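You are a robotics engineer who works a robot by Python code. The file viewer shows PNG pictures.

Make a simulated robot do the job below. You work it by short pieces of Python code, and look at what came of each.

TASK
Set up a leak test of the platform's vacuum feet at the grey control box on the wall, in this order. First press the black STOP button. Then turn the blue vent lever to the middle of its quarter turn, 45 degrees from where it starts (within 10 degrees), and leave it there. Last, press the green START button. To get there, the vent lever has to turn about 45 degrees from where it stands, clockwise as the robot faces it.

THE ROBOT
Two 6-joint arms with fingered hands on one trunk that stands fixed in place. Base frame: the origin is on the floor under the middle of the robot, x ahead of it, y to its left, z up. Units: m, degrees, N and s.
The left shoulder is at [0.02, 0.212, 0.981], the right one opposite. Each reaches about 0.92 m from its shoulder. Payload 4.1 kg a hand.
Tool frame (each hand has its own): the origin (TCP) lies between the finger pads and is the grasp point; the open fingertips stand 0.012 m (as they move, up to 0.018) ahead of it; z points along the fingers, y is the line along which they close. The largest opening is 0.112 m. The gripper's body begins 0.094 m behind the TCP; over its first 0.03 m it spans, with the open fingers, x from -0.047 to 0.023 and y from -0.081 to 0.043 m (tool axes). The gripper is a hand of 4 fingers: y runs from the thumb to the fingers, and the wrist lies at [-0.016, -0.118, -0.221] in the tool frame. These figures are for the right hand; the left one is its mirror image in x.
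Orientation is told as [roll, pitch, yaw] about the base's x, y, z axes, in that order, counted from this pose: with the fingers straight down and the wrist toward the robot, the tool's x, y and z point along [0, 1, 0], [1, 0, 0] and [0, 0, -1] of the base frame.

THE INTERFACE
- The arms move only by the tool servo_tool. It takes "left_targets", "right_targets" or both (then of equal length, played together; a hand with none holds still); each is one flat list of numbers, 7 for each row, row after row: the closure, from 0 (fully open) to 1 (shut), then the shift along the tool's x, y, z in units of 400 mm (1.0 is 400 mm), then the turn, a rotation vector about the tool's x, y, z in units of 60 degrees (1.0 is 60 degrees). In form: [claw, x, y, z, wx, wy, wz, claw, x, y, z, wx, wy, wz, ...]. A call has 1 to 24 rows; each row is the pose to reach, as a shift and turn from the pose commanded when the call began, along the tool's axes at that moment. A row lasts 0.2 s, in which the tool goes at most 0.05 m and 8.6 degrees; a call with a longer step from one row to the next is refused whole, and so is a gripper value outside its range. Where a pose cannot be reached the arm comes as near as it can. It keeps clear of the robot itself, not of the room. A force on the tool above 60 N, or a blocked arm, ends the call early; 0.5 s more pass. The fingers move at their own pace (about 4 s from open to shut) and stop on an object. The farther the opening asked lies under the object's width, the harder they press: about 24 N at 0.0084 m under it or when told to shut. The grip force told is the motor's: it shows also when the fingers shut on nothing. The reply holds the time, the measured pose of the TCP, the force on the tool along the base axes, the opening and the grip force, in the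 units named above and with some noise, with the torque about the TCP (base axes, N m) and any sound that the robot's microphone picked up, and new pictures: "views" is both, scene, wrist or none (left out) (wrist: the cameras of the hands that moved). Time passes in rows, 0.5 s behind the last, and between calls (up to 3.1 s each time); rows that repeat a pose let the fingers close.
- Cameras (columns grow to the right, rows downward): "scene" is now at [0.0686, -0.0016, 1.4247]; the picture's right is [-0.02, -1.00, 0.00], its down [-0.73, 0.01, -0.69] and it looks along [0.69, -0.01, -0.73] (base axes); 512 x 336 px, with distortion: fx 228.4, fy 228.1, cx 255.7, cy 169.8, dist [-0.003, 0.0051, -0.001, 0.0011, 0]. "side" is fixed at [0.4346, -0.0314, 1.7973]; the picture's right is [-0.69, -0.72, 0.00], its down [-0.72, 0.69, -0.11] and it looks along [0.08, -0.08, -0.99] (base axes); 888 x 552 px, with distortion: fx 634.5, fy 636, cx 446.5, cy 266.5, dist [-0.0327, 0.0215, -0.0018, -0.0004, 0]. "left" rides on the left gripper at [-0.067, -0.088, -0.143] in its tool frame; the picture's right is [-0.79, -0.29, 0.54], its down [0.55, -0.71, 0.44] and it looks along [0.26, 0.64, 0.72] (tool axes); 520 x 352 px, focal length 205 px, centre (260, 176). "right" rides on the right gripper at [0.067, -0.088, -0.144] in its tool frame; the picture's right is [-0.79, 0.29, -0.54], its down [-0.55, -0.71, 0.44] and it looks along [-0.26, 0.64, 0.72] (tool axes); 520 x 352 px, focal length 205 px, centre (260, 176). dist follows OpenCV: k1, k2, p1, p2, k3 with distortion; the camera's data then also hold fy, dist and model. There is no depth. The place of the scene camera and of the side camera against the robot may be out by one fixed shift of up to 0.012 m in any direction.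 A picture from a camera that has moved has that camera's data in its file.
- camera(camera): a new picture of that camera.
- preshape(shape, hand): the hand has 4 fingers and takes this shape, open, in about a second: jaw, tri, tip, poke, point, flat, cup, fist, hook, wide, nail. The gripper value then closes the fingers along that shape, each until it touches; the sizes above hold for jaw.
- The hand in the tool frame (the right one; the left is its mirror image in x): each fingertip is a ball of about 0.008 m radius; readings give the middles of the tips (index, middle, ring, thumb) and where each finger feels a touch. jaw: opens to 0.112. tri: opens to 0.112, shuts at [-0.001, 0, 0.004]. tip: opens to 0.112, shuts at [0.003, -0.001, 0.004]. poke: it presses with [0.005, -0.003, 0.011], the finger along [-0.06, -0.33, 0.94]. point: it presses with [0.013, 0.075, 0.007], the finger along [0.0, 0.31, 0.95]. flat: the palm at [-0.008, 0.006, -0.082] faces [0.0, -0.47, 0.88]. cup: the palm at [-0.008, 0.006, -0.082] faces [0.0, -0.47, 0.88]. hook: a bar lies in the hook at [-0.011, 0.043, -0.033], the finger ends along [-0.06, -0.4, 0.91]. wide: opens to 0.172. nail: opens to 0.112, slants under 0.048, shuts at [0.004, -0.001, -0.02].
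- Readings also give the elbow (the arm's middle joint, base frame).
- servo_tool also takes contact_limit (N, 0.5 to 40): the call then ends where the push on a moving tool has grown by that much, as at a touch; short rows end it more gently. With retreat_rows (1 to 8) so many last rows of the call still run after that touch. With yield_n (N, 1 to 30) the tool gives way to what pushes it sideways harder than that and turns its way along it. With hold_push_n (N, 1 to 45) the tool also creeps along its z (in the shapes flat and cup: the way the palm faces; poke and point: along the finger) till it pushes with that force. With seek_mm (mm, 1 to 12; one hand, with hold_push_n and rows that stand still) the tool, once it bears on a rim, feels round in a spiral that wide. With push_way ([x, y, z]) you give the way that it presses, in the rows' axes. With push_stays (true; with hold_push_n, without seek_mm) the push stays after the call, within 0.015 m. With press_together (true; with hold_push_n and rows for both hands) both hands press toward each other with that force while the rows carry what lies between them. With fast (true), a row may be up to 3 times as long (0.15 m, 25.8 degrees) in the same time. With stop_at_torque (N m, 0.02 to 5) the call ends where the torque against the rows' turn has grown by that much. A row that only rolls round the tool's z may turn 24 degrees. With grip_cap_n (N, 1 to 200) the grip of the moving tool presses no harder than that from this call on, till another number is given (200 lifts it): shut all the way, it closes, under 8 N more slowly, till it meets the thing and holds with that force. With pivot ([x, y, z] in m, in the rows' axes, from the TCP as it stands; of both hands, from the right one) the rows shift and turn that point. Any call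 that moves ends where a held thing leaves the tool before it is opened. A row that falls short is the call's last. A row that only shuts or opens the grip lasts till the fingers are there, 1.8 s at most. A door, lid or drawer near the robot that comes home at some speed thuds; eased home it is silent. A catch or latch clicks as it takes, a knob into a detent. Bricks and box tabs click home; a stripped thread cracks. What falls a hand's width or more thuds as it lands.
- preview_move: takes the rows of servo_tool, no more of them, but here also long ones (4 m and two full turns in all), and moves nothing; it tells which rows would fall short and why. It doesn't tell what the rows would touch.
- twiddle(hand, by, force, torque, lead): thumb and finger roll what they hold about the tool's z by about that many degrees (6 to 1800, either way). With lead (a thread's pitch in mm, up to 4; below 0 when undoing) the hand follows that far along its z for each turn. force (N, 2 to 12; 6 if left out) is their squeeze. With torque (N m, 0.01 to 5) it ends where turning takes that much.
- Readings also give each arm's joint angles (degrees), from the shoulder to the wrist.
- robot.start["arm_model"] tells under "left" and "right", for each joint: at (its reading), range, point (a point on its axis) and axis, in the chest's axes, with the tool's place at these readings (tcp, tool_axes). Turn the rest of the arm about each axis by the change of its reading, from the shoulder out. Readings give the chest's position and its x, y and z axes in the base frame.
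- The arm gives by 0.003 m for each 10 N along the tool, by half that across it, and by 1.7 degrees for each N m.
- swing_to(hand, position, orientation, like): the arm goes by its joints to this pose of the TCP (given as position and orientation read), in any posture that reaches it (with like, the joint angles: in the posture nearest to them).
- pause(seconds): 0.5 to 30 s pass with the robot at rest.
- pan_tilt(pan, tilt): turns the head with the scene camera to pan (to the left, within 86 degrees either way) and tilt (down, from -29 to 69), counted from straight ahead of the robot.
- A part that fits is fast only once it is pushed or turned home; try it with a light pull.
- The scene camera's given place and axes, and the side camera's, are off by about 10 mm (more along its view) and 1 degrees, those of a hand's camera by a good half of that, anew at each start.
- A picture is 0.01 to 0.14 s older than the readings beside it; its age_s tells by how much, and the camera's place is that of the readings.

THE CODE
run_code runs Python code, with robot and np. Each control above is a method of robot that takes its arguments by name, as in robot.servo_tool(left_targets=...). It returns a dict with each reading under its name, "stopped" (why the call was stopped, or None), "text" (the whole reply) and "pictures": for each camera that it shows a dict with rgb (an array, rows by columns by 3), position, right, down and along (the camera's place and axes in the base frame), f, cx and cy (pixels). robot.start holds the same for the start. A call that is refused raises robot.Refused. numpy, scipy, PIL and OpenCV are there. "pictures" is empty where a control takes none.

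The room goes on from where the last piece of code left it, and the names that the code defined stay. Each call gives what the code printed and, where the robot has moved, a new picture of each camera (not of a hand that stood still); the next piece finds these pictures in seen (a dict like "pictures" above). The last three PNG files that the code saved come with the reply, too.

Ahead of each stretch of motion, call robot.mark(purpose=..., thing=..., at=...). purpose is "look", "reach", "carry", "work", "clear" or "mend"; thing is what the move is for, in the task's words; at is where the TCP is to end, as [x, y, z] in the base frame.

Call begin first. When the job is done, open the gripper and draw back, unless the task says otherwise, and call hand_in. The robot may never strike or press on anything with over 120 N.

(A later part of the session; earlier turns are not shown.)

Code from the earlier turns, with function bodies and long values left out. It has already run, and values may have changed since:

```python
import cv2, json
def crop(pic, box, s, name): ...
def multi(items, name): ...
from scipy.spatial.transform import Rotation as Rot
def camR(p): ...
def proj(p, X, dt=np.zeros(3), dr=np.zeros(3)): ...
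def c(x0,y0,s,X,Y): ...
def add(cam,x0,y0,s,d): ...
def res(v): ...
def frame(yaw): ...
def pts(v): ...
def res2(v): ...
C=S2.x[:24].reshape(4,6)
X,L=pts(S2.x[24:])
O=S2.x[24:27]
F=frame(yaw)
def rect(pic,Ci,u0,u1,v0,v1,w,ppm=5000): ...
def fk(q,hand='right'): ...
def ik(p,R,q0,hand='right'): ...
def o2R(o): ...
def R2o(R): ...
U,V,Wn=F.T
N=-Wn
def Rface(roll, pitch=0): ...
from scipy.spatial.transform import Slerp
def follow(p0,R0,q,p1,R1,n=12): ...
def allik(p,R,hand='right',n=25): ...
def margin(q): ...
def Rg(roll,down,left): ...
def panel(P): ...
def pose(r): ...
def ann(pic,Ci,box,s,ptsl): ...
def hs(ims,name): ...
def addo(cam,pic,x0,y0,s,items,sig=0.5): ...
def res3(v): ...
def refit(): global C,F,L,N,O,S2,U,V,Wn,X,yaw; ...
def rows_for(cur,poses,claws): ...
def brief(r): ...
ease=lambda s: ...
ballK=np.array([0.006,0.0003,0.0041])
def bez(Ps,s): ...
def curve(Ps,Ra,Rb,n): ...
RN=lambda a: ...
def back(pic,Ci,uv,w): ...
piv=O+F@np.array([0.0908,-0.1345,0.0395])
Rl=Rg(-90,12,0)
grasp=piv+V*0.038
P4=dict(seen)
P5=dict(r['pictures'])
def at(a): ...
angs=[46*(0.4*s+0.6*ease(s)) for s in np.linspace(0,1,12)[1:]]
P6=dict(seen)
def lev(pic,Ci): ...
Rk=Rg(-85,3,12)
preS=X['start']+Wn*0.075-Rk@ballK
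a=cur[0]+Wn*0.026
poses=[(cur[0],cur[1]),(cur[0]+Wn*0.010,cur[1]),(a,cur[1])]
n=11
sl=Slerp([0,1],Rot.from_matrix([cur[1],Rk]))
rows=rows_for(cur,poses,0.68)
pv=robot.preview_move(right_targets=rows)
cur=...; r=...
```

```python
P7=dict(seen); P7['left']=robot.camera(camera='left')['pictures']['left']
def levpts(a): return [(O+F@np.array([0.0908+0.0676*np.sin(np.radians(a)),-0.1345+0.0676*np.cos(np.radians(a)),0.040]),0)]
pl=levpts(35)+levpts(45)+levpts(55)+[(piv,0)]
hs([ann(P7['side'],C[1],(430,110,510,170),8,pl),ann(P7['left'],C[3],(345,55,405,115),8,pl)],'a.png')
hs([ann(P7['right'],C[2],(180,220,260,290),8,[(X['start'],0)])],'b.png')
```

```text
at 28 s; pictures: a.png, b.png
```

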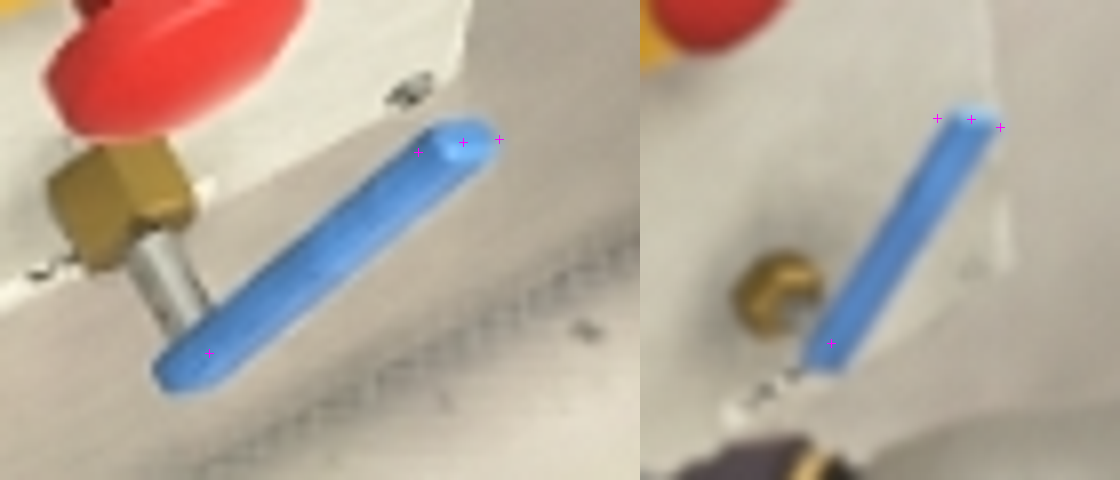

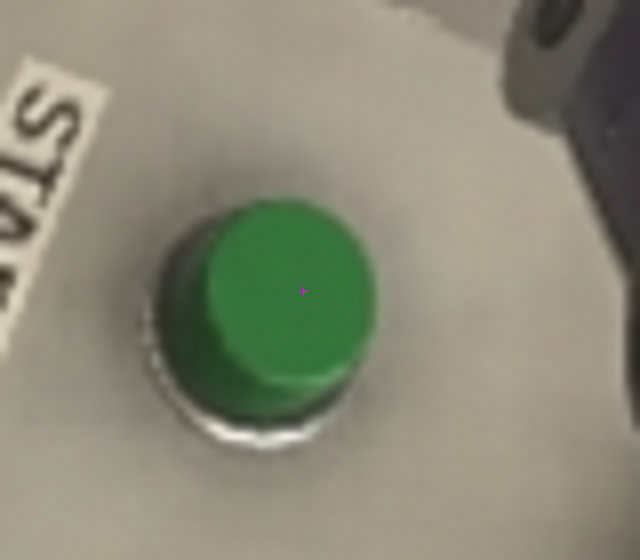

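```python
tgt=X['start']+Wn*(0.008+0.010)-Rk@ballK
poses=[(cur[0]+(tgt-cur[0])*ease(s),Rk) for s in np.linspace(0,1,6)[1:]]
robot.mark(purpose='reach',thing='green START button',at=tgt.tolist())
r=robot.servo_tool(right_targets=rows_for(cur,poses,0)); brief(r); cur=poses[-1]
p,R=pose(r); e=(p+R@np.array(r['right_fingertips'][0])-X['start'])@F; print(e)
if not r['stopped'] and np.hypot(e[0],e[1])<0.004:
    poses=[(cur[0]+N*d,Rk) for d in [0.004,0.008,0.010,0.012,0.014,0.016,0.018]]
    robot.mark(purpose='work',thing='green START button',at=poses[-2][0].tolist())
    r=robot.servo_tool(right_targets=rows_for(cur,poses,0),contact_limit=12); brief(r)
    print((pose(r)[0]-cur[0])@F)
```

```text
t: 28.9
right_position: [0.6763, -0.0268, 1.0551]
right_orientation: [-86.8, -5.1, 86.0]
right_force: [0.8, -0.3, -0.4]
right_moment: [0.02, 0.0, 0.04]
right_grip_width: 0.0
right_gripper_force: 0.0
right_shape: poke
right_fingertips: [[0.0061, -0.0001, 0.0022], [-0.0108, -0.0151, -0.034], [-0.0277, -0.021, -0.0451], [0.007, -0.0029, -0.0451]]
right_joint angles: [-22.0, 36.8, 0.0, 112.7, -12.6, -49.6, -94.5]
right_elbow: [0.2525, -0.2167, 1.2709]
right joints allow a turn about the tool's z of: [180.0, -30.0]
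stopped: None
[ 0.00103904 -0.00138307  0.01950322]
t: 30.7
right_position: [0.6902, -0.0299, 1.0549]
right_orientation: [-86.7, -5.0, 86.3]
right_force: [-9.7, 2.2, 0.9]
right_moment: [-0.02, 0.02, 0.08]
right_grip_width: 0.0
right_gripper_force: 0.1
right_shape: poke
right_fingertips: [[0.0056, -0.0008, 0.0038], [-0.0108, -0.0151, -0.034], [-0.0277, -0.021, -0.0451], [0.007, -0.0029, -0.0451]]
right_touch: [[0.0013, 0.0024, 0.0108], -, -, -]
right_joint angles: [-20.8, 37.9, 0.0, 110.0, -14.7, -48.1, -93.0]
right_elbow: [0.2592, -0.2188, 1.2697]
right joints allow a turn about the tool's z of: [180.0, -30.0]
heard: click
stopped: None
[-0.00052194 -0.00154293 -0.01452081]
at 31 s; pictures: scene, right, side
```

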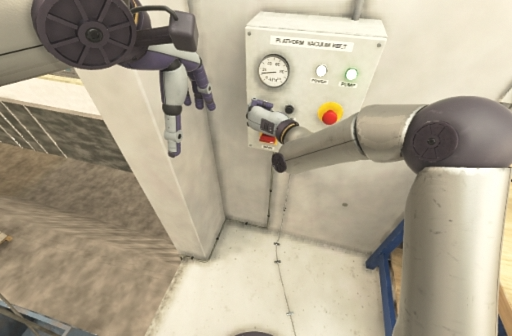

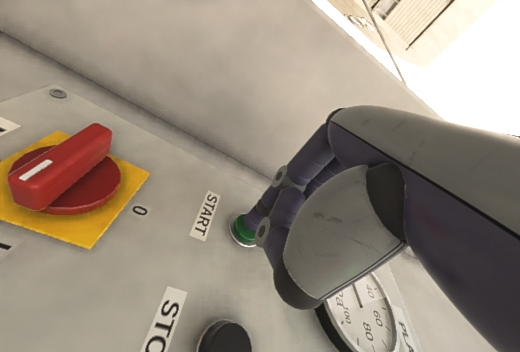

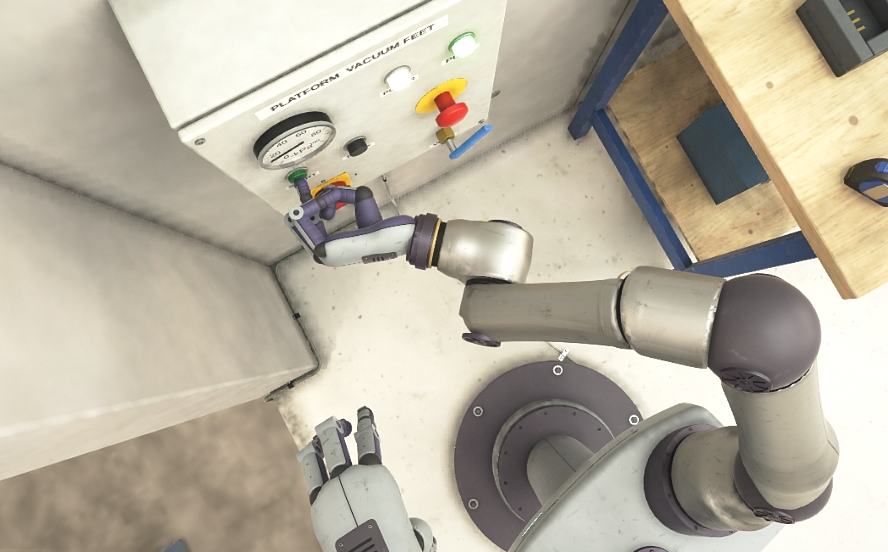

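```python
cur=poses[-1]
end=cur[0]+Wn*0.14+U*0.02
poses=curve([cur[0],cur[0]+Wn*0.07,end],Rk,Rk,6)
rows=rows_for(cur,poses,0)
pv=robot.preview_move(right_targets=rows); print(pv['text'])
if pv['text'].startswith('every row'):
    robot.mark(purpose='clear',thing='green START button',at=end.tolist())
    r=robot.servo_tool(right_targets=rows); brief(r); cur=poses[-1]
    if not r['stopped']:
        r=robot.preshape(shape='jaw',hand='right'); brief(r)
P8={k:robot.camera(camera=k)['pictures'][k] for k in ['side','left']}
pl=levpts(35)+levpts(45)+levpts(55)
hs([ann(P8['side'],C[1],(240,10,520,230),4,pl)],'a.png')
```

```text
every row is in reach
right fingertips at the last pose, as now bent (base frame): [[0.556, -0.012, 1.05], [0.519, -0.026, 1.067], [0.509, -0.033, 1.083], [0.508, -0.012, 1.051]]
t: 34.5
right_position: [0.5532, -0.0129, 1.0559]
right_orientation: [-86.8, -5.1, 85.9]
right_force: [-0.4, 1.1, 0.3]
right_moment: [-0.03, 0.01, -0.01]
right_grip_width: 0.0
right_gripper_force: 0.1
right_shape: poke
right_fingertips: [[0.0053, -0.0003, 0.0042], [-0.0108, -0.0151, -0.034], [-0.0277, -0.021, -0.0451], [0.007, -0.0029, -0.0451]]
right_joint angles: [-32.5, 27.6, 0.0, 135.0, 0.9, -62.3, -101.2]
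right_elbow: [0.1905, -0.2156, 1.3109]
right joints allow a turn about the tool's z of: [60.0, -30.0]
stopped: None
t: 35.4
right_position: [0.5536, -0.0128, 1.0559]
right_orientation: [-86.8, -5.1, 85.9]
right_force: [0.4, -0.8, 1.0]
right_moment: [-0.01, -0.01, -0.02]
right_grip_width: 0.1066
right_gripper_force: 0.0
right_shape: jaw
right_fingertips: [[0.0117, 0.0627, 0.0039], [-0.0109, 0.06, 0.0051], [-0.0326, 0.0544, 0.0016], [-0.0001, -0.0625, 0.0029]]
right_joint angles: [-32.4, 27.6, 0.0, 134.9, 0.8, -62.2, -101.2]
right_elbow: [0.1905, -0.2156, 1.3109]
stopped: None
at 35 s; pictures: scene, right, side, a.png
```

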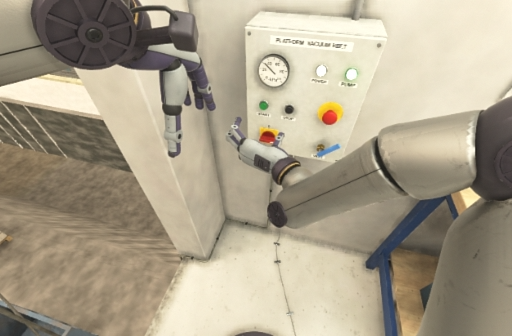

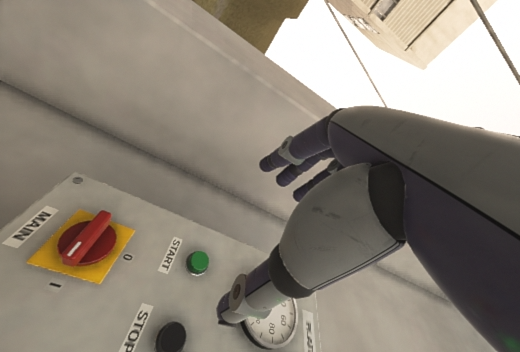

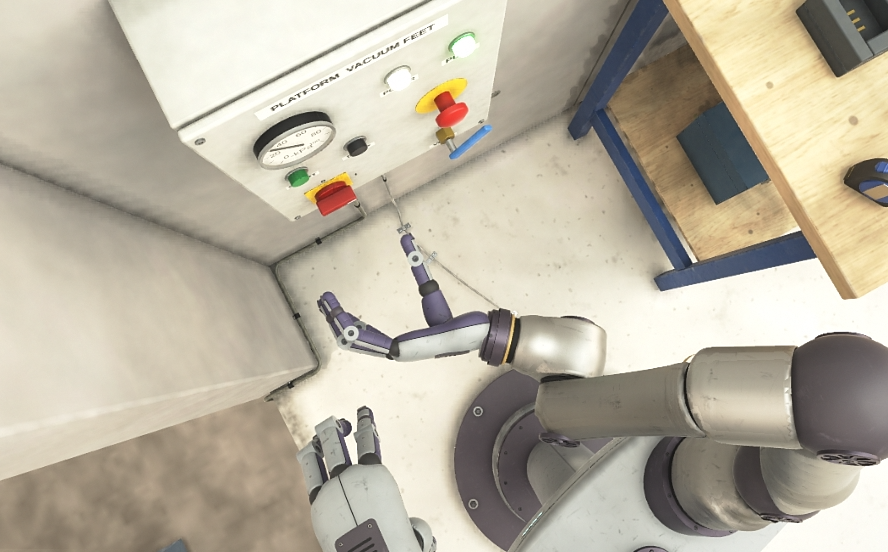

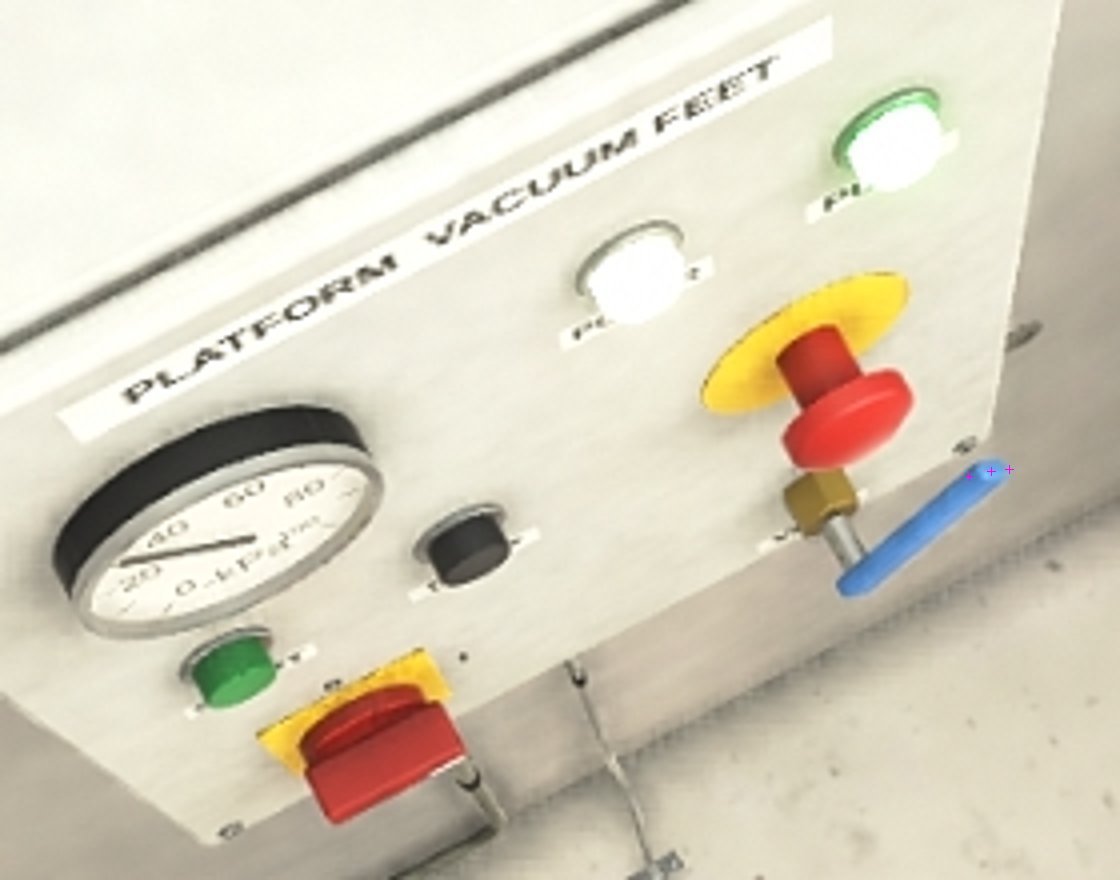

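Request:
hand_in()

```text
Handed in.
```

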